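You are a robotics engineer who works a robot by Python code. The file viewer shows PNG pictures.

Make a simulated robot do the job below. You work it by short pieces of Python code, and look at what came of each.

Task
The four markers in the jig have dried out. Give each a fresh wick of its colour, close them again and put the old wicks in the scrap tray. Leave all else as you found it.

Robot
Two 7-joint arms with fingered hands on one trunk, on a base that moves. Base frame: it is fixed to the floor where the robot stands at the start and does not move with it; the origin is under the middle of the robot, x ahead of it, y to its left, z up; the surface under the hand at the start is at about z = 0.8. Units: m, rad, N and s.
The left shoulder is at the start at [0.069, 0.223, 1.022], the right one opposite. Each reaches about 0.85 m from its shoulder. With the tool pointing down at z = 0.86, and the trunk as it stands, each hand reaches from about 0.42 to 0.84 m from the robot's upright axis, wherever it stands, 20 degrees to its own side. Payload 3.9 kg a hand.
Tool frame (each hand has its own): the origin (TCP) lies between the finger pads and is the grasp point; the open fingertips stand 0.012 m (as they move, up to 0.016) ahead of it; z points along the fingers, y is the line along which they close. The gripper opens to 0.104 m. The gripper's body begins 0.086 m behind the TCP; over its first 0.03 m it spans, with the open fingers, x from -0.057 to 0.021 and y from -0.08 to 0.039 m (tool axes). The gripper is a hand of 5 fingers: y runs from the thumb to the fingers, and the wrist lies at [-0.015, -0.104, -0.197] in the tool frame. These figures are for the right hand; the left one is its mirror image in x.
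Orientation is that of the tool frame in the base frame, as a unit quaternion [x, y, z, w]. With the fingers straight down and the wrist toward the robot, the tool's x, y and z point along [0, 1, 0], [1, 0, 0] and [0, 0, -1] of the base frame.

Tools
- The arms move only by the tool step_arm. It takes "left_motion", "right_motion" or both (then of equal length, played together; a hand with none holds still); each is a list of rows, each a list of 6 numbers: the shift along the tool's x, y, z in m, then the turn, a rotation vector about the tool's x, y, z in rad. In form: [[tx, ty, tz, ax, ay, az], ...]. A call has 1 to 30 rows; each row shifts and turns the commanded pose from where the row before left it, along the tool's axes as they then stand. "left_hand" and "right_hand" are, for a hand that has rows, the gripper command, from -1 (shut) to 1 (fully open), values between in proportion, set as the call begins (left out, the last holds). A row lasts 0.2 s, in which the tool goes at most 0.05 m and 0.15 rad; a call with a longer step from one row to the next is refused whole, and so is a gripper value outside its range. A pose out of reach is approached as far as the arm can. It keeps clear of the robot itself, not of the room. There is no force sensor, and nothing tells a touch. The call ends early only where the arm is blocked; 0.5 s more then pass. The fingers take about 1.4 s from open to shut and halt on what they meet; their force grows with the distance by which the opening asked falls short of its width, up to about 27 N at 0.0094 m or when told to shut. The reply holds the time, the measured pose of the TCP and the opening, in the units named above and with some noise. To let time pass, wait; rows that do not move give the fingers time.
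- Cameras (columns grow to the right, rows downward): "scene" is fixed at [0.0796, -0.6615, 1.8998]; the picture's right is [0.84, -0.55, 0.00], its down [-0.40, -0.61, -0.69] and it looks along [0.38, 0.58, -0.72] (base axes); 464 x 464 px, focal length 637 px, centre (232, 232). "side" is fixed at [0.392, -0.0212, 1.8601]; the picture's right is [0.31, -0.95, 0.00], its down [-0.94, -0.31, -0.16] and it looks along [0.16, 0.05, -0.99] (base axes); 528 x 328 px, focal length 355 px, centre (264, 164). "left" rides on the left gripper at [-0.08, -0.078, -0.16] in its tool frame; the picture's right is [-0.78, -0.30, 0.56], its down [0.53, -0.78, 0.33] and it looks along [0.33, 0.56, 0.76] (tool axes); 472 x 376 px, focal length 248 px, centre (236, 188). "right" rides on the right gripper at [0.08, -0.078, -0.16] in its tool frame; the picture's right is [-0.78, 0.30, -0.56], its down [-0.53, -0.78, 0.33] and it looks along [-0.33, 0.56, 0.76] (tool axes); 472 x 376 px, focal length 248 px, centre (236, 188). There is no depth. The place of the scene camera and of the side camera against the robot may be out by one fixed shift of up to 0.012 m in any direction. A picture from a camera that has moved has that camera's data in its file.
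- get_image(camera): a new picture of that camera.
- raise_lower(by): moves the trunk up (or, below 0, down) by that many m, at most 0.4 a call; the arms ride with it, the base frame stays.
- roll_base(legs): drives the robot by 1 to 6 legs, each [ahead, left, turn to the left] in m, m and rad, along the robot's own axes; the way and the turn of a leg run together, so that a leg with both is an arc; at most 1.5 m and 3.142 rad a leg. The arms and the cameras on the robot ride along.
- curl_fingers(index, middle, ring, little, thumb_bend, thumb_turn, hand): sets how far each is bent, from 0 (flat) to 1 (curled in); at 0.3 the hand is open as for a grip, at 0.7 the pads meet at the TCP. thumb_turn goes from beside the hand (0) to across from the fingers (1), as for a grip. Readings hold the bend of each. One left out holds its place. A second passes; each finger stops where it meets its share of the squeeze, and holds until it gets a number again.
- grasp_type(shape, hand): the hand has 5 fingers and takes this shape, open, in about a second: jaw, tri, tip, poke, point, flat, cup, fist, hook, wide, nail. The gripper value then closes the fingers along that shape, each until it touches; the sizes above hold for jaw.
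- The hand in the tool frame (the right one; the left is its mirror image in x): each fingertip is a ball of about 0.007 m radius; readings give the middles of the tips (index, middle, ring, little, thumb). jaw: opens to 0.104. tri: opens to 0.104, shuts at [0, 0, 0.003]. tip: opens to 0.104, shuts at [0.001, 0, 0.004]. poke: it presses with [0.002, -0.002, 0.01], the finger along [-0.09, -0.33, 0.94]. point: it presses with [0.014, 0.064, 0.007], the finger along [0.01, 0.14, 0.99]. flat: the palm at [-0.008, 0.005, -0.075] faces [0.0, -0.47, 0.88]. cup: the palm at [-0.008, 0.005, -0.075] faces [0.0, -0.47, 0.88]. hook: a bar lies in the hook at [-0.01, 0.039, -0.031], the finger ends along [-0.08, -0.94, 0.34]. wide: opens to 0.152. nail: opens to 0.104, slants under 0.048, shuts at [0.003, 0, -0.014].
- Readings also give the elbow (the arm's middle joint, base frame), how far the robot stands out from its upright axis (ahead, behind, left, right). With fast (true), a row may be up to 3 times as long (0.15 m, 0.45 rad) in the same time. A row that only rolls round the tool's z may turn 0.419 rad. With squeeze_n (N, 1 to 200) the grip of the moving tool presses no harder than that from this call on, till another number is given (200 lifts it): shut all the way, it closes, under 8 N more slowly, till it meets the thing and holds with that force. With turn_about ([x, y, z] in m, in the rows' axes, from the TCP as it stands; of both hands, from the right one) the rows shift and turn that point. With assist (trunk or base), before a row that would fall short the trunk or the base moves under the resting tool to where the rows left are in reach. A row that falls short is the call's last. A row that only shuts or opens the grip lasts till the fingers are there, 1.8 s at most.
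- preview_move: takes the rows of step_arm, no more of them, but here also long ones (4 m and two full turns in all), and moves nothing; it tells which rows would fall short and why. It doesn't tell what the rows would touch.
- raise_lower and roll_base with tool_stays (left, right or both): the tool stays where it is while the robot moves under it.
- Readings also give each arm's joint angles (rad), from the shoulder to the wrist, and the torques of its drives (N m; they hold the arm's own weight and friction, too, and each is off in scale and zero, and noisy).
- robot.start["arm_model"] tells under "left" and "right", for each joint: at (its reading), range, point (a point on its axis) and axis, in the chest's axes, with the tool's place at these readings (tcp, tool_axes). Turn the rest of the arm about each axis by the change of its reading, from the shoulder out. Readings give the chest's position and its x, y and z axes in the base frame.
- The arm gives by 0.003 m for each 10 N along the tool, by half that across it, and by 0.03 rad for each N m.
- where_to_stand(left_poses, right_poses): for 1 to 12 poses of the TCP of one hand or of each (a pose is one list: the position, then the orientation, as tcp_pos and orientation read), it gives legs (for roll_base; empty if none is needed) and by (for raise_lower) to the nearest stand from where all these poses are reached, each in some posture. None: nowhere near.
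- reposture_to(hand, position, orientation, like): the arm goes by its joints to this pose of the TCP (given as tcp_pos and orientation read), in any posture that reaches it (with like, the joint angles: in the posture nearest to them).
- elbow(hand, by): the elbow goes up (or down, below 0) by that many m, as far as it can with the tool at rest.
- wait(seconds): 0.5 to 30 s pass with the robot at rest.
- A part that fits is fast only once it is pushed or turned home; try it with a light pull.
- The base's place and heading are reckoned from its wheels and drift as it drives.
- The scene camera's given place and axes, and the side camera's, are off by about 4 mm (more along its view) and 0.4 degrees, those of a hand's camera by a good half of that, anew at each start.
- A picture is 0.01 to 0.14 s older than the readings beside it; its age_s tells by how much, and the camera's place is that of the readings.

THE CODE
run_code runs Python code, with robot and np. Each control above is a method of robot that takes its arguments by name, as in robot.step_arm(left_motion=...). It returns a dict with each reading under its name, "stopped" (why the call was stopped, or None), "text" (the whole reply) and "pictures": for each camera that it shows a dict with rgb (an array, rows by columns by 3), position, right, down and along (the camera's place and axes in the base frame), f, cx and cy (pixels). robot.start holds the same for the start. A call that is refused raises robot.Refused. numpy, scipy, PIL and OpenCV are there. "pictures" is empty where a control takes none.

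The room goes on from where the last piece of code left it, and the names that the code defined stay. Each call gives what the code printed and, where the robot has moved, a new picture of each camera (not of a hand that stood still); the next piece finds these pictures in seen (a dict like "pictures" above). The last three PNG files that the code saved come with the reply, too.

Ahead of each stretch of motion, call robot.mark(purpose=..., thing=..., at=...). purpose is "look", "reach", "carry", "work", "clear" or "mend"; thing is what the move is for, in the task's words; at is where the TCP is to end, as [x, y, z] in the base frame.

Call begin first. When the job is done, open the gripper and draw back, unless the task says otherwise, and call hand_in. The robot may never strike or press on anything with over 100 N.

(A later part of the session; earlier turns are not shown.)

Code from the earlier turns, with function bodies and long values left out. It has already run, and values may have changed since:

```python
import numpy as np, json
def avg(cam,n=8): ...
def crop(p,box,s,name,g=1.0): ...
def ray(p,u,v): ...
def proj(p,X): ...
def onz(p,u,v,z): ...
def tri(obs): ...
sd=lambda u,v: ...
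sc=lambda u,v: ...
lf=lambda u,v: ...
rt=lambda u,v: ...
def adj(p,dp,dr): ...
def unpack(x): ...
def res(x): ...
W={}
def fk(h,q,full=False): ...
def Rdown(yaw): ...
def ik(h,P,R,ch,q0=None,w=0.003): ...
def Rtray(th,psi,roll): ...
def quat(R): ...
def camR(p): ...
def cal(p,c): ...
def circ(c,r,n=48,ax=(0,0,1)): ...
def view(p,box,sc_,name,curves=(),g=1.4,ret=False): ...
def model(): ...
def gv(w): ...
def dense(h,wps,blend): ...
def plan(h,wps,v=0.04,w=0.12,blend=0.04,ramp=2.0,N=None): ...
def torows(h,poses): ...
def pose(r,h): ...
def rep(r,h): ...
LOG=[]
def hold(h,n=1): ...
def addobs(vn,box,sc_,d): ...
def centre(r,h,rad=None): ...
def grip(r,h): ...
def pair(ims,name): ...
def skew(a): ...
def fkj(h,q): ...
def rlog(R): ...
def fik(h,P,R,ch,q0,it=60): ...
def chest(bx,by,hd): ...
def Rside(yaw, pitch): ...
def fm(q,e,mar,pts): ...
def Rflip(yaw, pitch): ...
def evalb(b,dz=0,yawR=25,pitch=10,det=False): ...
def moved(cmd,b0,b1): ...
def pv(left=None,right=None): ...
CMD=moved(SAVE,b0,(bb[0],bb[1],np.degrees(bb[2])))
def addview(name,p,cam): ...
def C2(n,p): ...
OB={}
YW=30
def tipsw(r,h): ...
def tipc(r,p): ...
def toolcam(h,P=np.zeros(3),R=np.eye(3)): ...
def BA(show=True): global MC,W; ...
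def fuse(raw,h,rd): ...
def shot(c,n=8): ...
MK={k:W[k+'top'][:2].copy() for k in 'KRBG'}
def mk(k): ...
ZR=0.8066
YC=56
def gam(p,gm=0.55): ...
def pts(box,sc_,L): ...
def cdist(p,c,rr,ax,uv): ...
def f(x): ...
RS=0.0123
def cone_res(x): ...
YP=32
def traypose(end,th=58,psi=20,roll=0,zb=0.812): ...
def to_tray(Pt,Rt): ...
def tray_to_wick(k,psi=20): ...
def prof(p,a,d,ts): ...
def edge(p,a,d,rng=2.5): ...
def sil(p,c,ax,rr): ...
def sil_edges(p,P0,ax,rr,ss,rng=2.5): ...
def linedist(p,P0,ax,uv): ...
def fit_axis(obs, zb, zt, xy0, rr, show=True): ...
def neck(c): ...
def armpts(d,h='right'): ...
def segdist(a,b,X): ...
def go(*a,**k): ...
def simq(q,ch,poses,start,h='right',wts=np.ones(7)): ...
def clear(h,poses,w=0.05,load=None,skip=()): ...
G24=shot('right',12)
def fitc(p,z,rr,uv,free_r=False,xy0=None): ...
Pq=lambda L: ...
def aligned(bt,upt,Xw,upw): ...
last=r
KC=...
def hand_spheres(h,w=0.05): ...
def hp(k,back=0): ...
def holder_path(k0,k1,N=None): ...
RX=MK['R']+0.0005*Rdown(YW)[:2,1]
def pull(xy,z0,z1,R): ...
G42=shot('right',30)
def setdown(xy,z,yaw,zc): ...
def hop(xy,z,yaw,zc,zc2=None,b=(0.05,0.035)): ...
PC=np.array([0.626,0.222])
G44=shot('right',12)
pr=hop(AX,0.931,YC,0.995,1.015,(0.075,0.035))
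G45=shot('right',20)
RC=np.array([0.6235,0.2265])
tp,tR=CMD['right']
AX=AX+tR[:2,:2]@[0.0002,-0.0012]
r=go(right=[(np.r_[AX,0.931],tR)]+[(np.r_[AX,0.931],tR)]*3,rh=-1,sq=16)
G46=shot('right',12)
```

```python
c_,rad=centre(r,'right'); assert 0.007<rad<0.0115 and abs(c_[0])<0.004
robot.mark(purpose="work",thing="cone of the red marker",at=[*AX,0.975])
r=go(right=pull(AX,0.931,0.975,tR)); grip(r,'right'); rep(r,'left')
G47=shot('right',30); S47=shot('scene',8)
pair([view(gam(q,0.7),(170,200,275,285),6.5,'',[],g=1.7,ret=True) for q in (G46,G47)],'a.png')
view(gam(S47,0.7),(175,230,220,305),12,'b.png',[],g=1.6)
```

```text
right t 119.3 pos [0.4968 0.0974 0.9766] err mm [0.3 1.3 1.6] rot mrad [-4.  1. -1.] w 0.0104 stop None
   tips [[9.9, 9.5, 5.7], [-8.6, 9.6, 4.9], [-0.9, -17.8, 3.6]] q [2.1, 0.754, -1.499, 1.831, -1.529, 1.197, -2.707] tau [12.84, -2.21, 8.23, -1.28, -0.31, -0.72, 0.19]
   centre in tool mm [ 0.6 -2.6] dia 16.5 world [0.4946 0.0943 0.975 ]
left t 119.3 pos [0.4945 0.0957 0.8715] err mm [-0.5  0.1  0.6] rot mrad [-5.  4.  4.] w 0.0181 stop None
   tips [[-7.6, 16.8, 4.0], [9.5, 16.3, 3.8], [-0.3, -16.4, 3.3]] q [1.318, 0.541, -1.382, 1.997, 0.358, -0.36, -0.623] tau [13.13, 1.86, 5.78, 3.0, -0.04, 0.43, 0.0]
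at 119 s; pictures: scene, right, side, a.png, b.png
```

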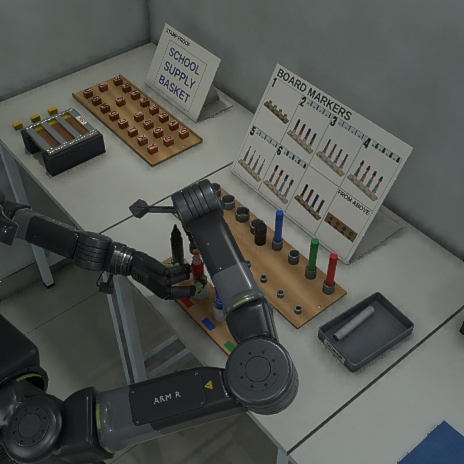

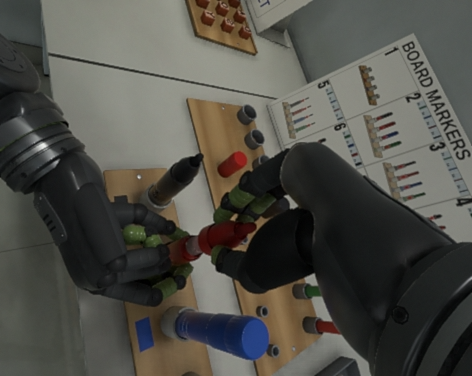

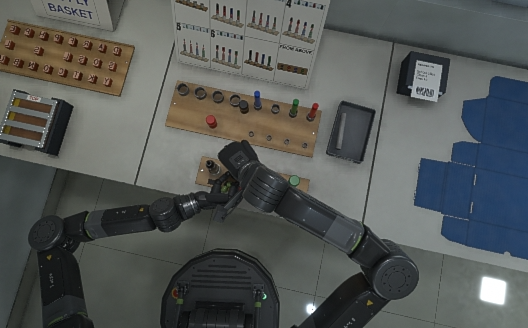

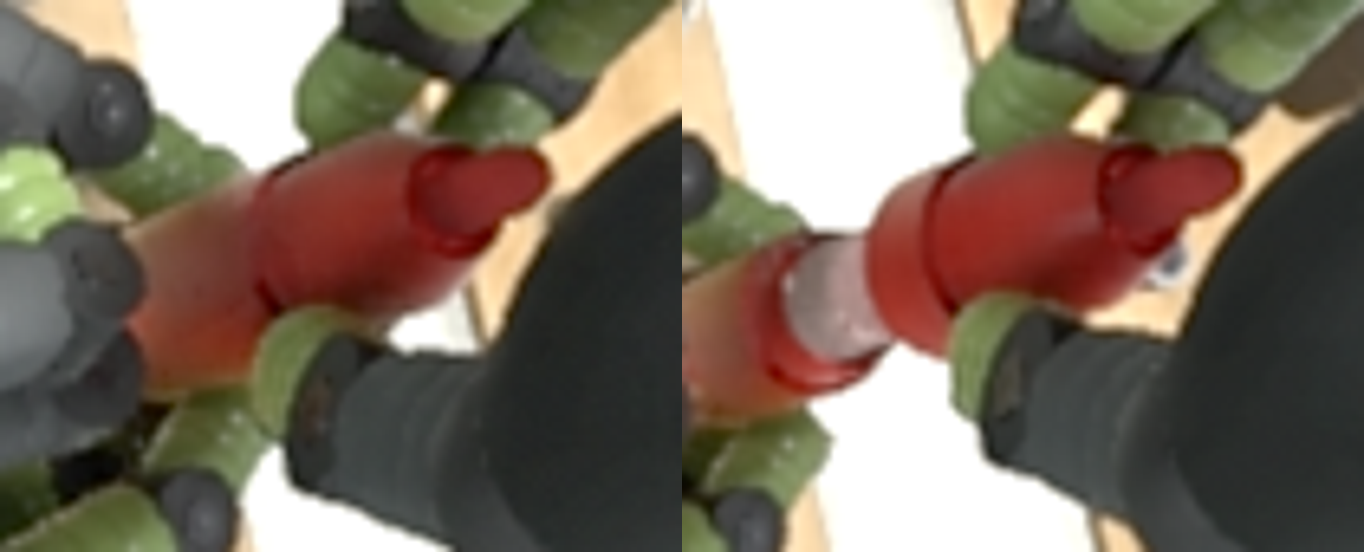

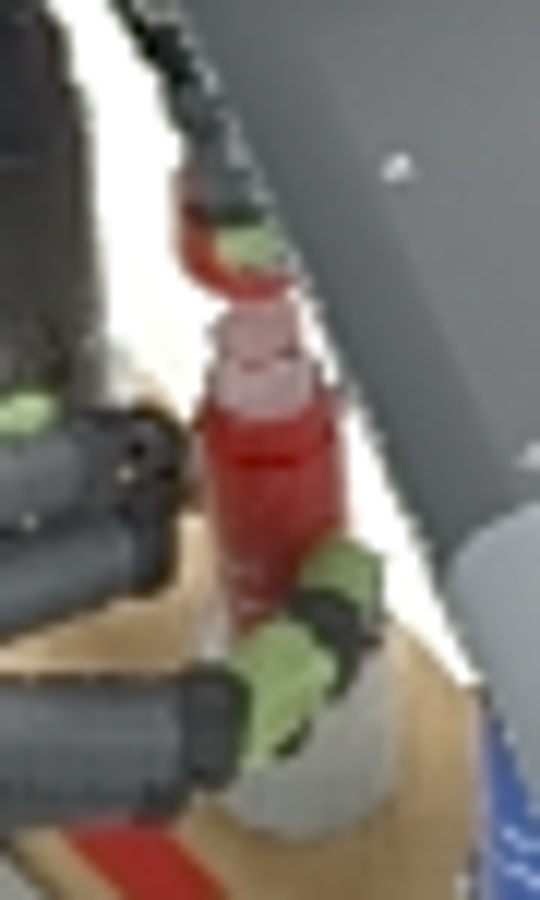

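```python
OB['mR']=(*MK['R'],0.0123,0.927)
PN=np.array([0.622,0.160]); pr=setdown(PN,0.8322,YP,0.985)
assert clear('right',pr,0.036,load=(0.026,0.0123))>0.012
robot.mark(purpose="carry",thing="cone of the red marker",at=[*PN,0.8322])
r=go(left=hold('left'),right=pr,sq=8); grip(r,'right')
WX=np.array([0.4958,0.0952])+0.0015*Rdown(YC)[:2,1]
robot.mark(purpose="reach",thing="old wick of the red marker",at=[*WX,0.9245])
go(right=hold('right'),rh=gv(0.036),quiet=True); G48=shot('right',12)
OB['cone']=(*PN,0.008,0.865)
pr=hop(WX,0.9245,YC,0.975,0.995,(0.07,0.03))
assert clear('right',pr,0.036)>0.012
r=go(right=pr)
G49=shot('right',20)
view(gam(G49,0.7),(190,205,260,270),14,'a.png',[circ([0.4958,0.0952,z],rr) for z,rr in [(0.905,RS),(0.927,0.008)]],g=1.7)
pair([view(gam(q,0.7),(185,200,275,275),7.5,'',[],g=1.6,ret=True) for q in (G24,G48)],'b.png')
```

```text
right 12 rows; nearest: [('table', 0, 'row', 11, 's', 91), ('mR', 16, 'row', 0, 's', 91), ('mK', 16, 'row', 11, 's', 79), ('capK', 19, 'row', 11, 's', 14)]
   forearm 21 mm from B (row 11), table 181 mm; end elbow [ 0.415 -0.181  1.052] margin 0.32 j7
left t 122.2 pos [0.4941 0.0958 0.8717] err mm [-0.9  0.2  0.8] rot mrad [-5.  7.  4.] w 0.0192 stop None
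   tips [[-7.6, 16.8, 4.0], [8.9, 17.2, 3.9], [0.3, -19.0, 2.7]] q [1.321, 0.541, -1.381, 2.004, 0.358, -0.365, -0.621] tau [12.85, 1.79, 6.15, 2.4, -0.13, 0.38, -0.03]
right t 122.2 pos [0.6214 0.1616 0.834 ] err mm [-0.6  1.6  1.8] rot mrad [ 5. -3.  2.] w 0.0117 stop None
   tips [[10.6, 11.0, 4.8], [-8.6, 9.6, 4.9], [1.0, -19.4, 3.4]] q [1.888, 0.454, -1.705, 1.407, -1.913, 1.004, -2.337] tau [16.02, -0.56, 7.02, -1.4, -0.37, -0.14, 0.02]
   centre in tool mm [ 2. -3.] dia 18.9 world [0.6184 0.1601 0.8322]
right 11 rows; nearest: [('mR', 5, 'row', 10, 's', 20), ('cone', 8, 'row', 0, 's', 43), ('capK', 20, 'row', 0, 's', 13), ('mK', 21, 'row', 0, 's', 79)]
   forearm 30 mm from B (row 0), table 193 mm; end elbow [ 0.379 -0.289  1.081] margin 0.28 j7
right t 126.6 pos [0.4967 0.097  0.9253] err mm [0.1 0.6 0.8] rot mrad [ 2. -1.  3.] w 0.0346 stop None
   tips [[9.6, 26.0, 5.2], [-8.9, 24.6, 3.8], [0.1, -26.2, 2.5]] q [2.025, 0.787, -1.552, 1.901, -1.627, 1.107, -2.669] tau [13.47, -0.92, 7.94, -0.99, -0.28, -0.64, 0.16]
at 127 s; pictures: scene, right, side, a.png, b.png
```

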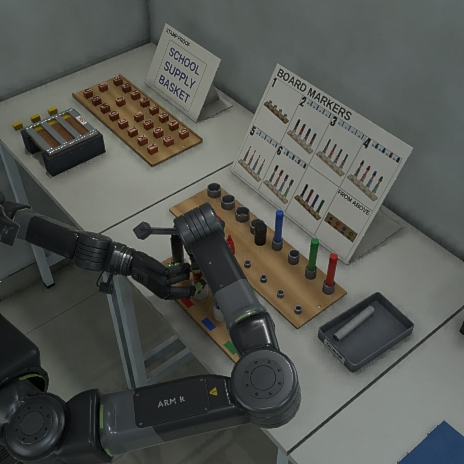

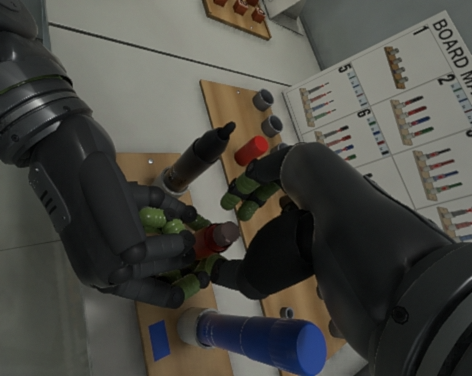

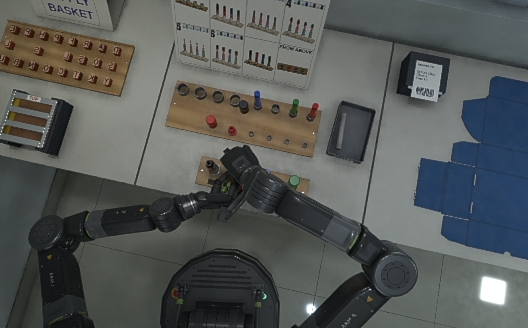

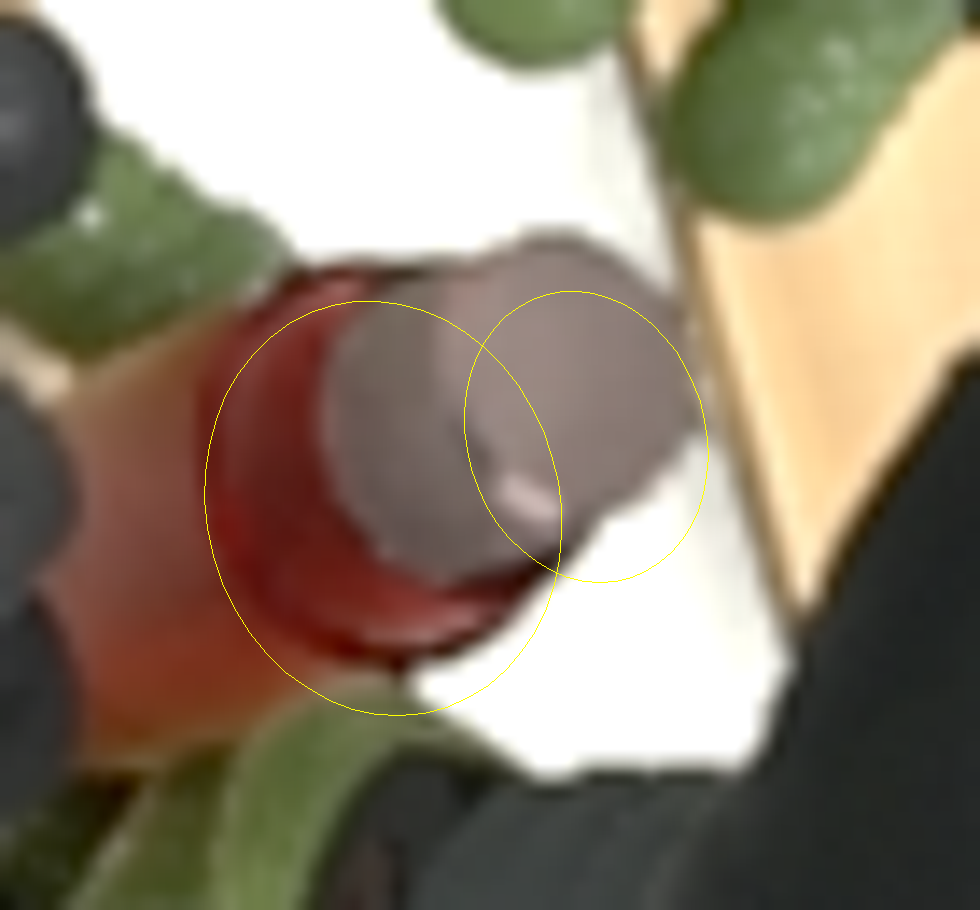

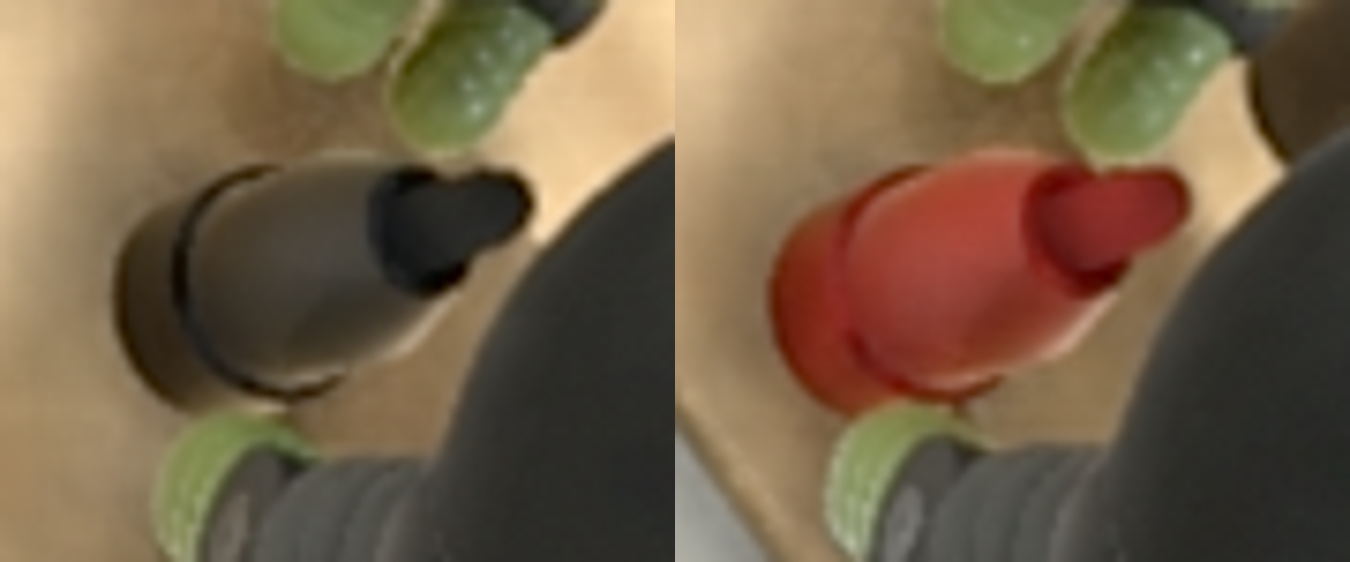

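```python
G=shot('right'); S=shot('scene'); D=shot('side')
view(gam(G),(130,140,330,340),4,'a.png',g=1.0)
view(S,(0,0,464,464),2,'b.png',g=1.2)
view(D,(100,40,420,328),3,'c.png',g=1.2)
```

```text
at 127 s; pictures: a.png, b.png, c.png
```

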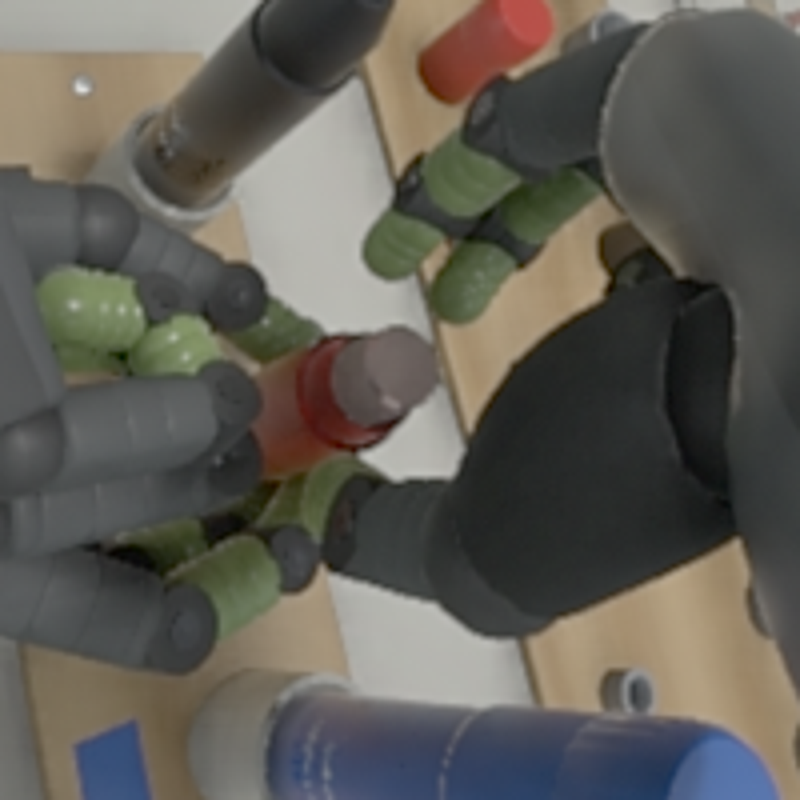

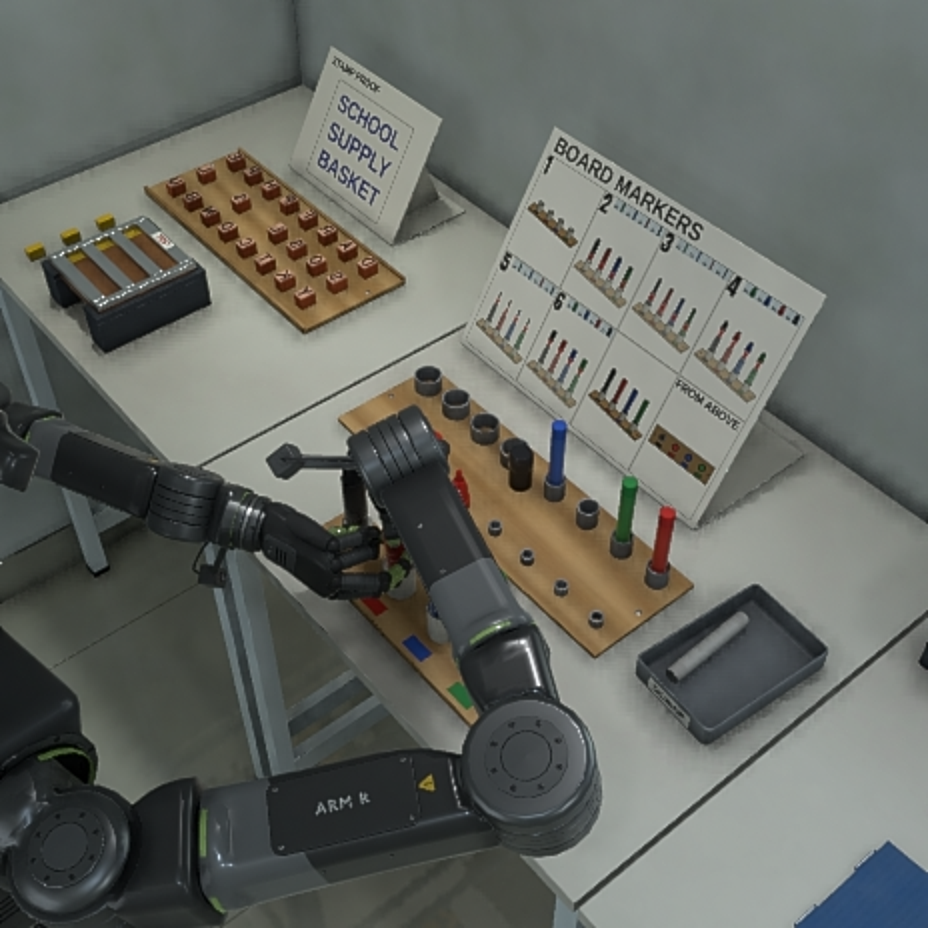

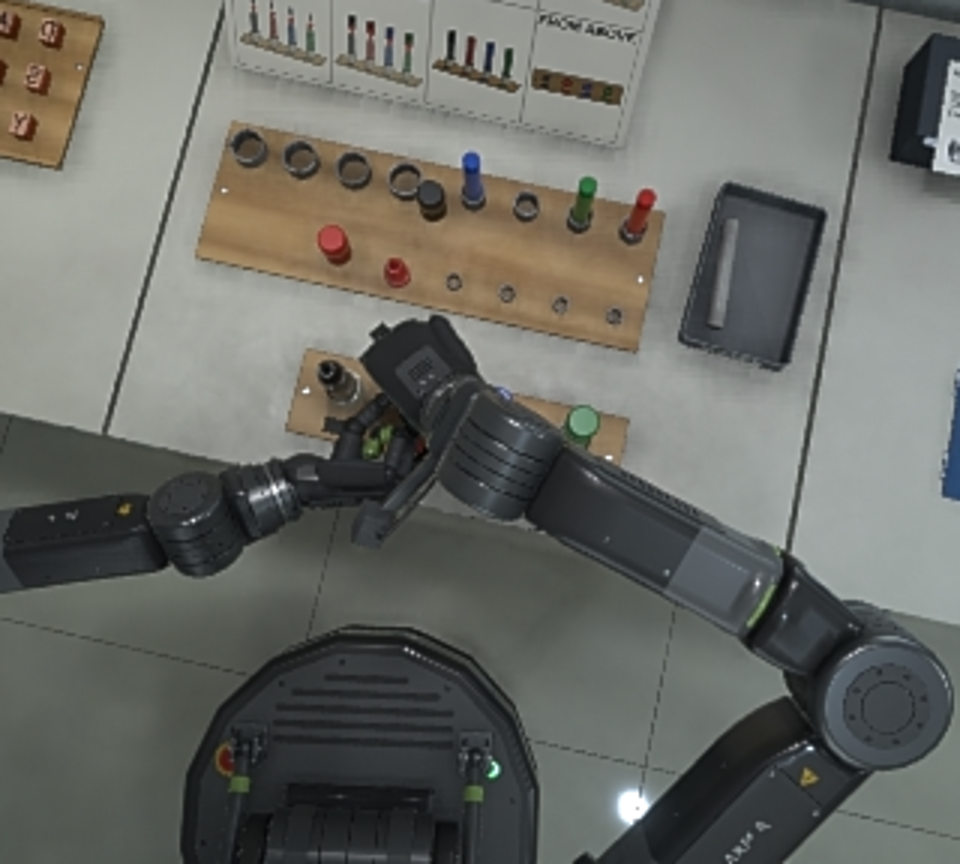

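```python
R=Rdown(YC)
robot.mark(purpose='reach',thing='old red wick',at=[*map(float,WX),0.9245])
go(right=hold('right'),rh=-1,sq=10); grip(last,'right')
G50=shot('right')
view(gam(G50),(130,140,330,340),4,'a.png',g=1.0)
print(WX)
```

```text
right t 128.0 pos [0.4964 0.097  0.9265] err mm [-0.2  0.6  2. ] rot mrad [ 2. -1.  3.] w 0.0086 stop None
   tips [[8.5, 12.4, 3.6], [-8.9, 8.2, 4.9], [-0.5, -17.3, 2.9]] q [2.026, 0.787, -1.552, 1.899, -1.625, 1.107, -2.669] tau [13.02, -2.02, 7.09, -0.47, -0.01, -0.32, 0.11]
   centre in tool mm [ 2.8 -2.1] dia 17.1 world [0.4932 0.0963 0.9245]
[0.4966 0.0964]
at 128 s; pictures: scene, right, side, a.png
```

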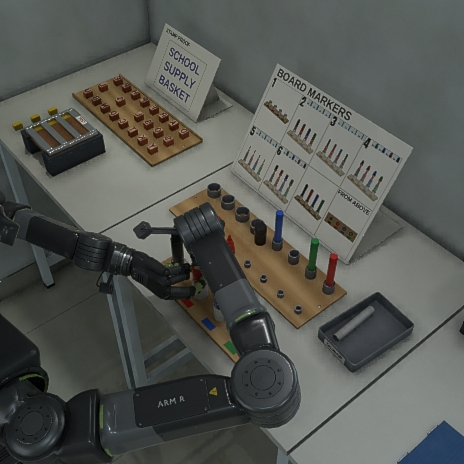

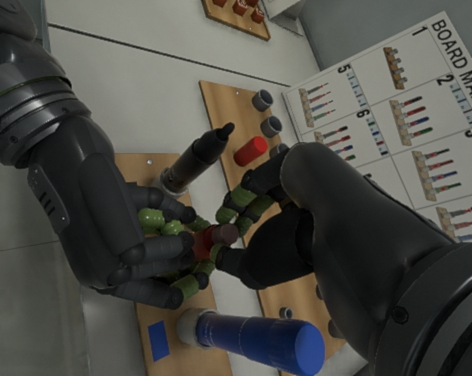

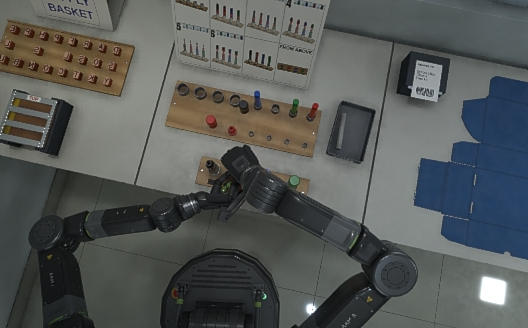

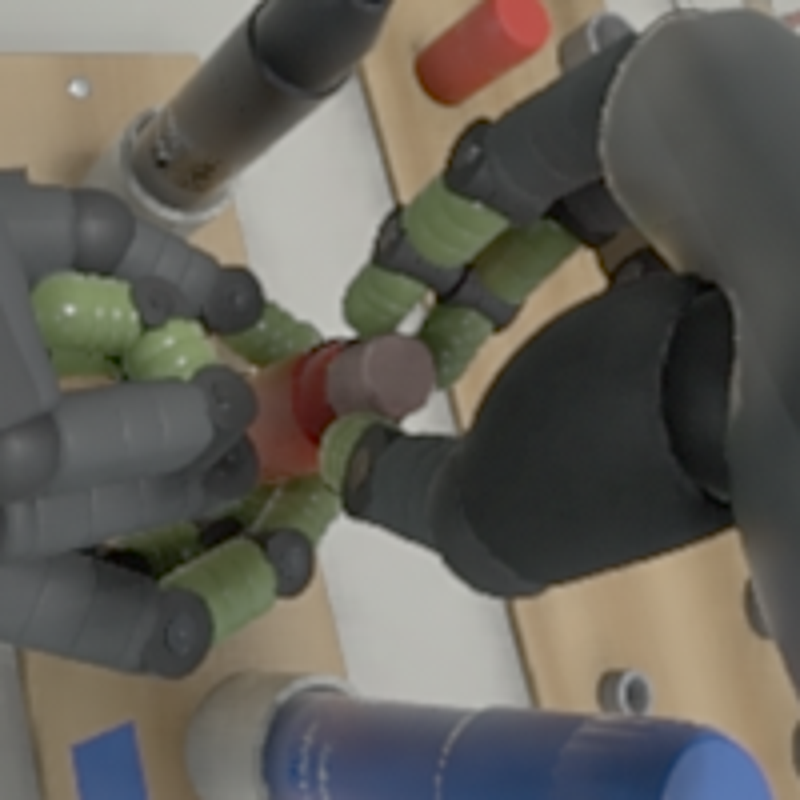

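```python
for i,(c,r) in enumerate(LOG):
    if 'right_width' in r and 0.004<r['right_width']<0.016:
        print(i,r['t'],np.round(c['right'][0],4),np.round((np.array(r['right_tcp_pos'])-c['right'][0])*1e3,1),r['right_width'],np.round(np.array(r['right_fingertips'])[[0,1,4]]*1e3,1).tolist(),r['right_joint torques'])
```

```text
13 34.9 [0.4887 0.1722 0.931 ] [-1.2 -1.5  0. ] 0.0123 [[8.0, 9.0, 4.3], [-9.7, 12.3, 4.0], [0.2, -18.7, 3.4]] [14.37, -0.52, 8.61, 0.46, -0.2, -0.72, 0.12]
14 36.5 [0.4887 0.1722 0.949 ] [-0.6 -0.5  0.6] 0.0097 [[9.5, 6.7, 2.6], [-10.6, 13.4, 4.0], [3.0, -14.2, 2.2]] [15.07, -0.09, 8.45, -0.65, -0.28, -0.61, 0.13]
15 37.8 [0.4887 0.1722 0.985 ] [ 0.2 -1.3  0. ] 0.0123 [[9.3, 6.9, 3.5], [-8.8, 12.4, 4.1], [1.1, -17.5, 2.9]] [14.84, -1.12, 7.93, -0.46, -0.32, -0.59, 0.13]
16 40.4 [0.634  0.155  0.8305] [ 1.  -0.1  4.6] 0.0126 [[8.1, 7.0, 4.5], [-9.8, 13.0, 3.3], [-1.0, -17.3, 3.1]] [8.91, -0.54, 4.4, 0.72, -0.17, -0.65, 0.11]
17 41.1 [0.634 0.155 0.834] [0.3 1.8 0. ] 0.0147 [[8.4, 8.4, 4.9], [-9.6, 15.6, 4.3], [0.1, -19.1, 3.2]] [14.72, -0.06, 6.6, 1.19, -0.36, -0.51, 0.17]
20 47.0 [0.4889 0.1721 0.9245] [ 0.4 -1.4  1.2] 0.0116 [[8.1, 10.2, 4.2], [-9.5, 10.7, 4.1], [-1.0, -15.2, 3.6]] [14.18, -0.86, 7.26, 0.21, -0.25, -0.45, 0.22]
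21 48.8 [0.4889 0.1721 0.945 ] [-0.7  1.  -1.1] 0.0077 [[9.0, 8.3, 4.1], [-8.8, 8.4, 4.4], [-1.4, -14.0, 2.1]] [15.08, -1.9, 7.97, 0.3, 0.05, -0.86, 0.25]
22 50.5 [0.4889 0.1721 1.03  ] [-0.3 -0.5  0.7] 0.0073 [[9.0, 8.3, 4.1], [-8.8, 8.4, 4.4], [-0.4, -13.6, 2.7]] [14.71, -0.31, 7.08, -0.26, -0.34, -0.64, 0.1]
23 55.8 [ 0.6943 -0.1842  0.9185] [-0.2 -0.2  0.8] 0.0068 [[8.0, 8.5, 4.8], [-8.8, 8.4, 4.4], [-0.4, -13.6, 2.7]] [7.92, 10.51, 9.23, 3.2, -0.17, -0.69, 0.08]
24 57.1 [ 0.6993 -0.1812  0.8745] [-0.5 -1.3 -0.1] 0.0067 [[8.0, 8.5, 4.8], [-8.8, 8.4, 4.4], [-0.3, -14.5, 2.8]] [8.32, 9.54, 7.67, 3.78, -0.07, -0.84, 0.16]
29 65.8 [0.725  0.0585 0.916 ] [-0.8 -0.5  0.1] 0.007 [[9.1, 7.4, 4.6], [-7.2, 8.7, 4.7], [-0.8, -15.8, 3.0]] [18.14, -0.66, 5.7, 3.11, -0.21, -0.71, 0.18]
30 68.9 [0.4889 0.1721 1.03  ] [ 0.2 -0.7  0.4] 0.0068 [[10.2, 7.6, 3.9], [-7.8, 7.4, 3.3], [-0.8, -15.8, 3.0]] [15.08, -0.08, 7.26, -0.02, -0.23, -0.63, -0.02]
31 70.2 [0.487  0.1735 1.016 ] [-0.6 -0.6  0.6] 0.0068 [[8.1, 7.1, 4.4], [-8.5, 8.7, 4.2], [-0.8, -15.8, 3.0]] [15.23, -0.3, 7.55, -0.05, -0.18, -0.72, 0.05]
32 72.4 [0.4896 0.1731 0.9215] [-0.9 -0.6  6.1] 0.0068 [[8.1, 7.1, 4.4], [-8.9, 6.8, 3.1], [1.2, -16.3, 2.9]] [10.7, -0.14, 3.36, -0.64, -0.26, 0.36, -0.02]
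33 73.3 [0.4896 0.1731 0.9305] [ 0.  -0.8 -0.2] 0.0067 [[8.1, 7.1, 4.4], [-9.4, 7.6, 4.0], [1.2, -16.3, 2.9]] [16.58, -0.69, 8.33, 0.17, -0.77, -1.03, 0.1]
34 74.1 [0.4896 0.1731 0.926 ] [-0.8 -0.5  2.4] 0.0065 [[8.1, 7.1, 4.4], [-9.5, 7.9, 3.3], [0.7, -16.4, 2.5]] [14.72, 0.59, 7.13, -0.2, -0.78, -0.28, -0.01]
43 91.9 [0.4897 0.1695 0.962 ] [-0.4  1.1  0.4] 0.0153 [[9.4, 14.1, 3.8], [-8.9, 12.9, 4.5], [0.5, -15.8, 3.3]] [14.66, -1.21, 8.88, -1.7, -0.19, -0.57, 0.2]
44 93.3 [0.4919 0.1672 0.935 ] [-0.4  0.5  1.1] 0.0151 [[9.4, 14.1, 3.8], [-9.2, 14.0, 3.4], [0.5, -15.8, 3.3]] [14.67, -1.02, 8.39, -0.74, -0.27, -0.52, 0.13]
45 94.3 [0.4918 0.1672 0.9245] [-0.6  1.5  6.6] 0.0151 [[9.1, 13.3, 4.3], [-8.6, 13.7, 3.9], [-0.4, -14.5, 2.3]] [9.75, -0.68, 4.62, -0.43, 0.04, 0.32, 0.1]
46 95.2 [0.4919 0.1672 0.9345] [-0.4  0.6 -1.4] 0.0149 [[9.1, 14.5, 4.7], [-8.6, 13.7, 3.9], [-0.4, -14.5, 2.3]] [16.9, -0.95, 9.94, -1.88, -0.34, -0.88, 0.18]
57 119.3 [0.4965 0.0961 0.975 ] [0.3 1.3 1.6] 0.0104 [[9.9, 9.5, 5.7], [-8.6, 9.6, 4.9], [-0.9, -17.8, 3.6]] [12.84, -2.21, 8.23, -1.28, -0.31, -0.72, 0.19]
58 122.2 [0.622  0.16   0.8322] [-0.6  1.6  1.8] 0.0117 [[10.6, 11.0, 4.8], [-8.6, 9.6, 4.9], [1.0, -19.4, 3.4]] [16.02, -0.56, 7.02, -1.4, -0.37, -0.14, 0.02]
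61 128.0 [0.4966 0.0964 0.9245] [-0.2  0.6  2. ] 0.0086 [[8.5, 12.4, 3.6], [-8.9, 8.2, 4.9], [-0.5, -17.3, 2.9]] [13.02, -2.02, 7.09, -0.47, -0.01, -0.32, 0.11]
at 128 s; pictures: none, as the robot has not moved
```

```python
R=Rdown(YC)
robot.mark(purpose='work',thing='old red wick',at=[*map(float,WX),1.03])
pr=[(np.r_[WX,z],R) for z in (0.929,0.937,0.95,0.97,0.992,1.013,1.03)]
go(right=pr); grip(last,'right')
G51=shot('right')
view(gam(G51),(130,140,330,340),4,'a.png',g=1.0)
OB['mR']=(*MK['R'],0.0123,0.913)
```

```text
right t 129.9 pos [0.4958 0.0957 1.0297] err mm [-0.8 -0.7 -0.3] rot mrad [ 2. -1.  3.] w 0.0088 stop None
   tips [[8.8, 9.7, 4.8], [-8.9, 8.0, 3.0], [-0.3, -13.9, 3.1]] q [2.175, 0.721, -1.45, 1.742, -1.44, 1.281, -2.751] tau [13.48, -2.48, 7.58, -1.72, -0.34, -0.65, 0.04]
   centre in tool mm [ 0.9 -0.8] dia 12.3 world [0.4955 0.0963 1.03  ]
at 130 s; pictures: scene, right, side, a.png
```

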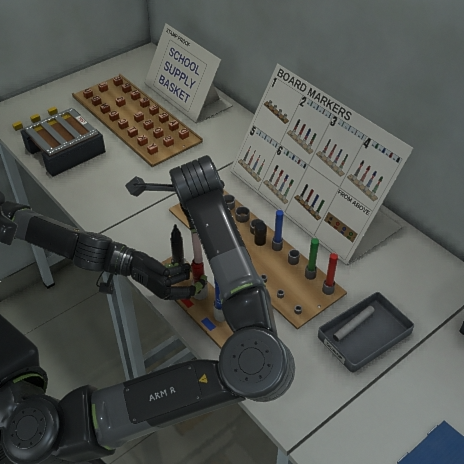

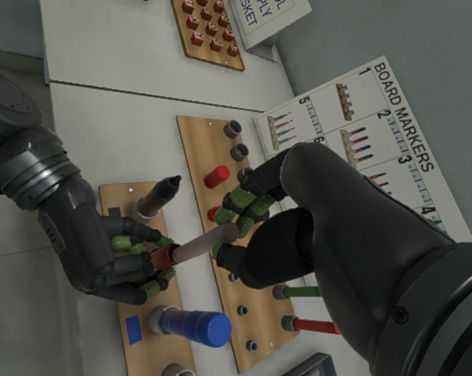

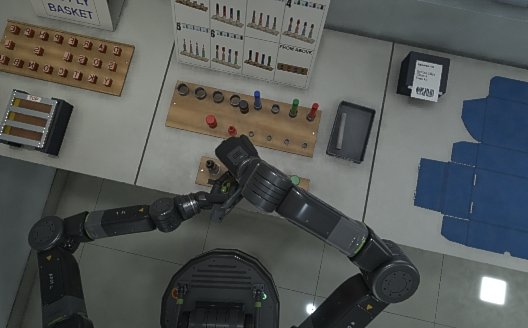

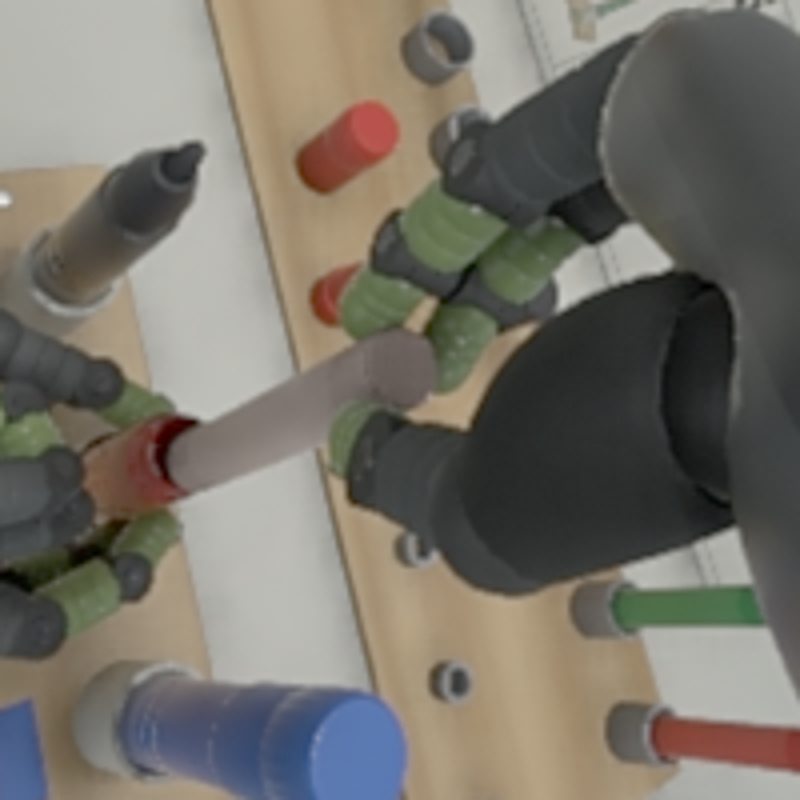

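```python
S=shot('scene'); D=shot('side')
# first wick in tray
view(D,(315,90,390,175),10,'a.png',g=1.5,curves=[np.array([[0.785,-0.172,0.812]]),np.array([[0.785,-0.15,0.812]]),np.array([[0.68,-0.15,0.812]])])
Pt,Rt=traypose((0.785,-0.174),th=56,psi=16)
pr=to_tray(Pt,Rt); print(Pt)
clear('right',pr,w=0.012,load=(.11,.008),skip=('mR','sockR'))
go(right=pr,prev=True)
```

```text
[ 0.6973 -0.1991  0.8735]
right 14 rows; nearest: [('trB6', 32, 'row', 13, 's', 91), ('trB5', 32, 'row', 13, 's', 91), ('trB7', 34, 'row', 13, 's', 91), ('trB4', 35, 'row', 13, 's', 91)]
   forearm 168 mm from G (row 11), table 111 mm; end elbow [ 0.229 -0.442  1.004] margin 0.00 j5
14 rows: every row is in reach
right fingertips at the last pose, as now bent (base frame): [[0.698, -0.19, 0.926], [0.701, -0.208, 0.924], [0.644, -0.241, 0.953], [0.642, -0.254, 0.954], [0.687, -0.203, 0.906]]
at 130 s; pictures: scene, side, a.png
```

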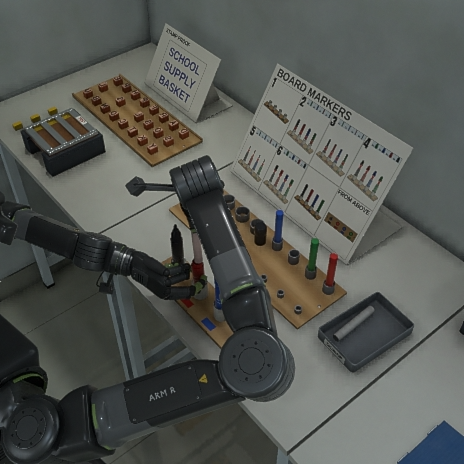

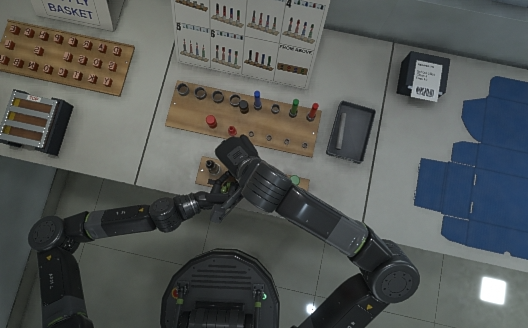

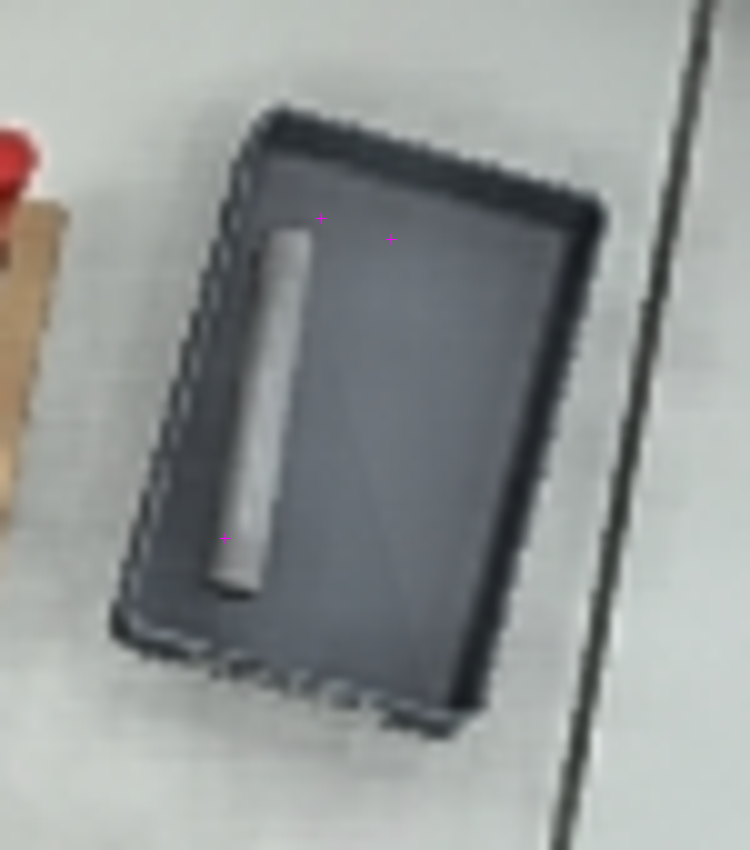

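```python
Pt,Rt=traypose((0.785,-0.170),th=56,psi=20)
pr=to_tray(Pt,Rt); print(Pt)
sv=CMD['right']; CMD['right']=list(pr[-1]); pr2=plan('right',[(Pt+[0,0,0.001],Rt)],v=0.02,ramp=1.5); CMD['right']=sv
c=clear('right',pr+pr2,w=0.012,load=(.11,.008),skip=('mR','sockR'))
assert c>0.012
robot.mark(purpose='carry',thing='old red wick',at=[float(x) for x in Pt])
go(right=pr+pr2)
G52=shot('right'); D=shot('side'); S=shot('scene')
pair([view(D,(315,90,390,175),8,'a.png',g=1.5,ret=True),view(S,(305,275,425,375),6,'',g=1.5,ret=True)],'a.png')
```

```text
[ 0.6993 -0.2012  0.8735]
right 18 rows; nearest: [('table', 7, 'row', 17, 's', 91), ('trB5', 14, 'row', 17, 's', 91), ('trB4', 16, 'row', 17, 's', 91), ('trB6', 16, 'row', 17, 's', 91)]
   forearm 173 mm from G (row 9), table 66 mm; end elbow [ 0.227 -0.434  0.946] margin 0.00 j5
right t 135.7 pos [ 0.6986 -0.1996  0.8754] err mm [-0.7  1.6  0.9] rot mrad [-3. -2. -1.] w 0.0095 stop None
   tips [[8.5, 10.0, 4.5], [-9.5, 7.2, 3.9], [-0.3, -13.8, 3.5]] q [0.394, 1.028, -0.089, 1.71, -2.74, 0.154, -2.506] tau [8.08, 10.75, 8.22, 3.77, -0.07, -0.7, 0.08]
at 136 s; pictures: scene, right, side, a.png
```

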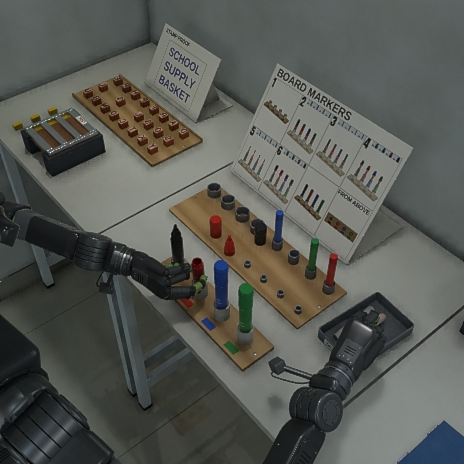

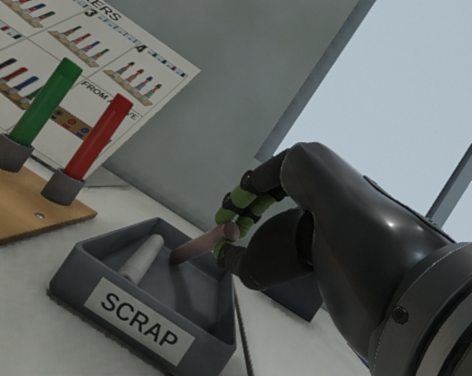

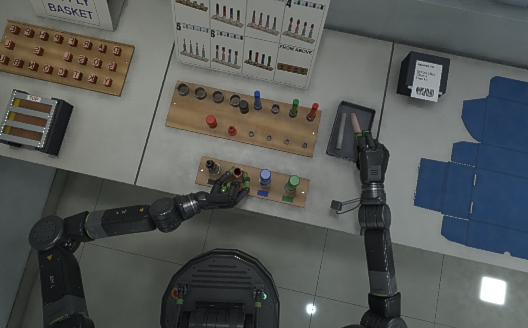

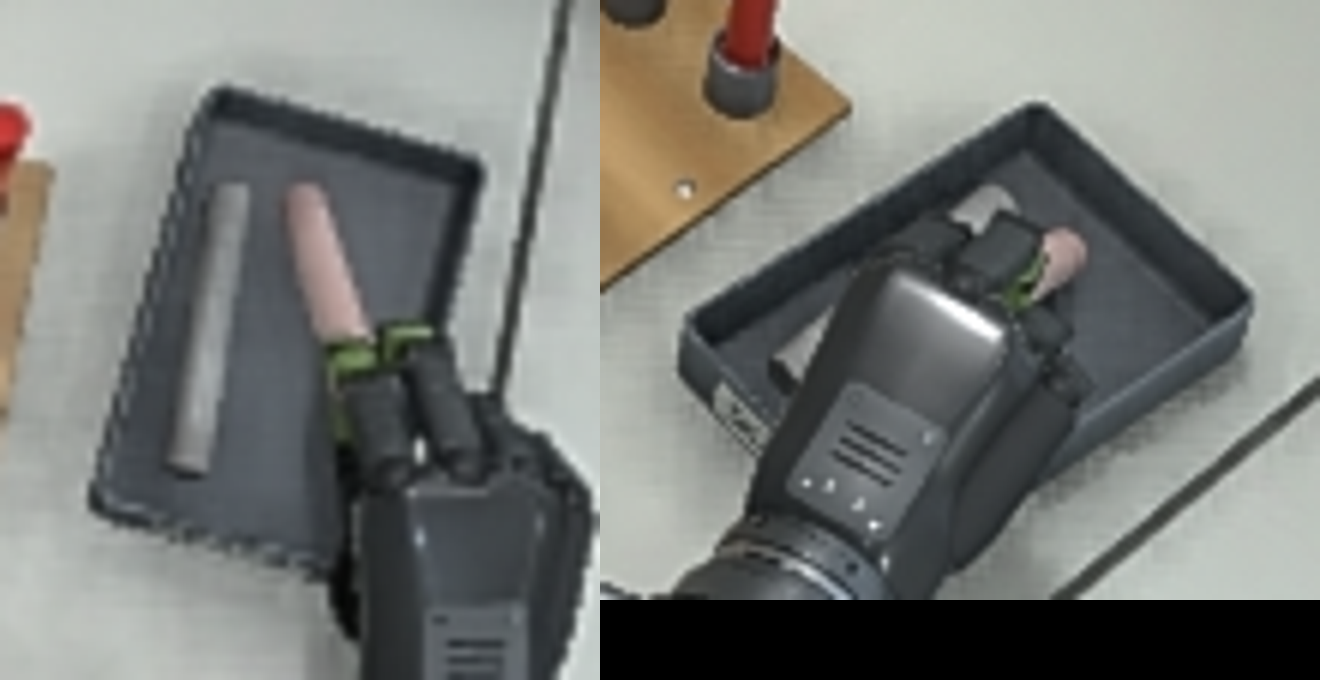

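```python
a,b=tray_to_wick('R')
robot.mark(purpose='clear',thing='old red wick',at=[float(x) for x in a[-1][0]])
go(right=hold('right',2)+a,rh=gv(0.038))
G53=shot('right'); D53=shot('side'); S53=shot('scene')
cv=[circ([*RC,0.860],0.012),circ([*KC,0.860],0.012),circ([0.621,0.1615,0.8066],0.0127),circ([*MK['R'],0.913],0.0105)]+[circ([*W['w'+k][:2],0.919],0.008) for k in 'RGB']
view(S53,(160,190,360,340),5,'a.png',g=1.4,curves=cv)
view(D53,(190,80,390,200),6,'b.png',g=1.4,curves=cv)
```

```text
right t 138.2 pos [ 0.6727 -0.2091  0.8804] err mm [-0.3  1.7  0.9] rot mrad [-1. -1.  1.] w 0.0382 stop None
   tips [[8.7, 26.1, 3.4], [-8.7, 26.3, 3.6], [0.2, -27.7, 3.4]] q [0.236, 1.033, 0.066, 1.806, -2.672, 0.176, -2.567] tau [6.96, 12.29, 7.83, 4.17, -0.03, -0.9, 0.17]
at 138 s; pictures: scene, right, side, a.png, b.png
```

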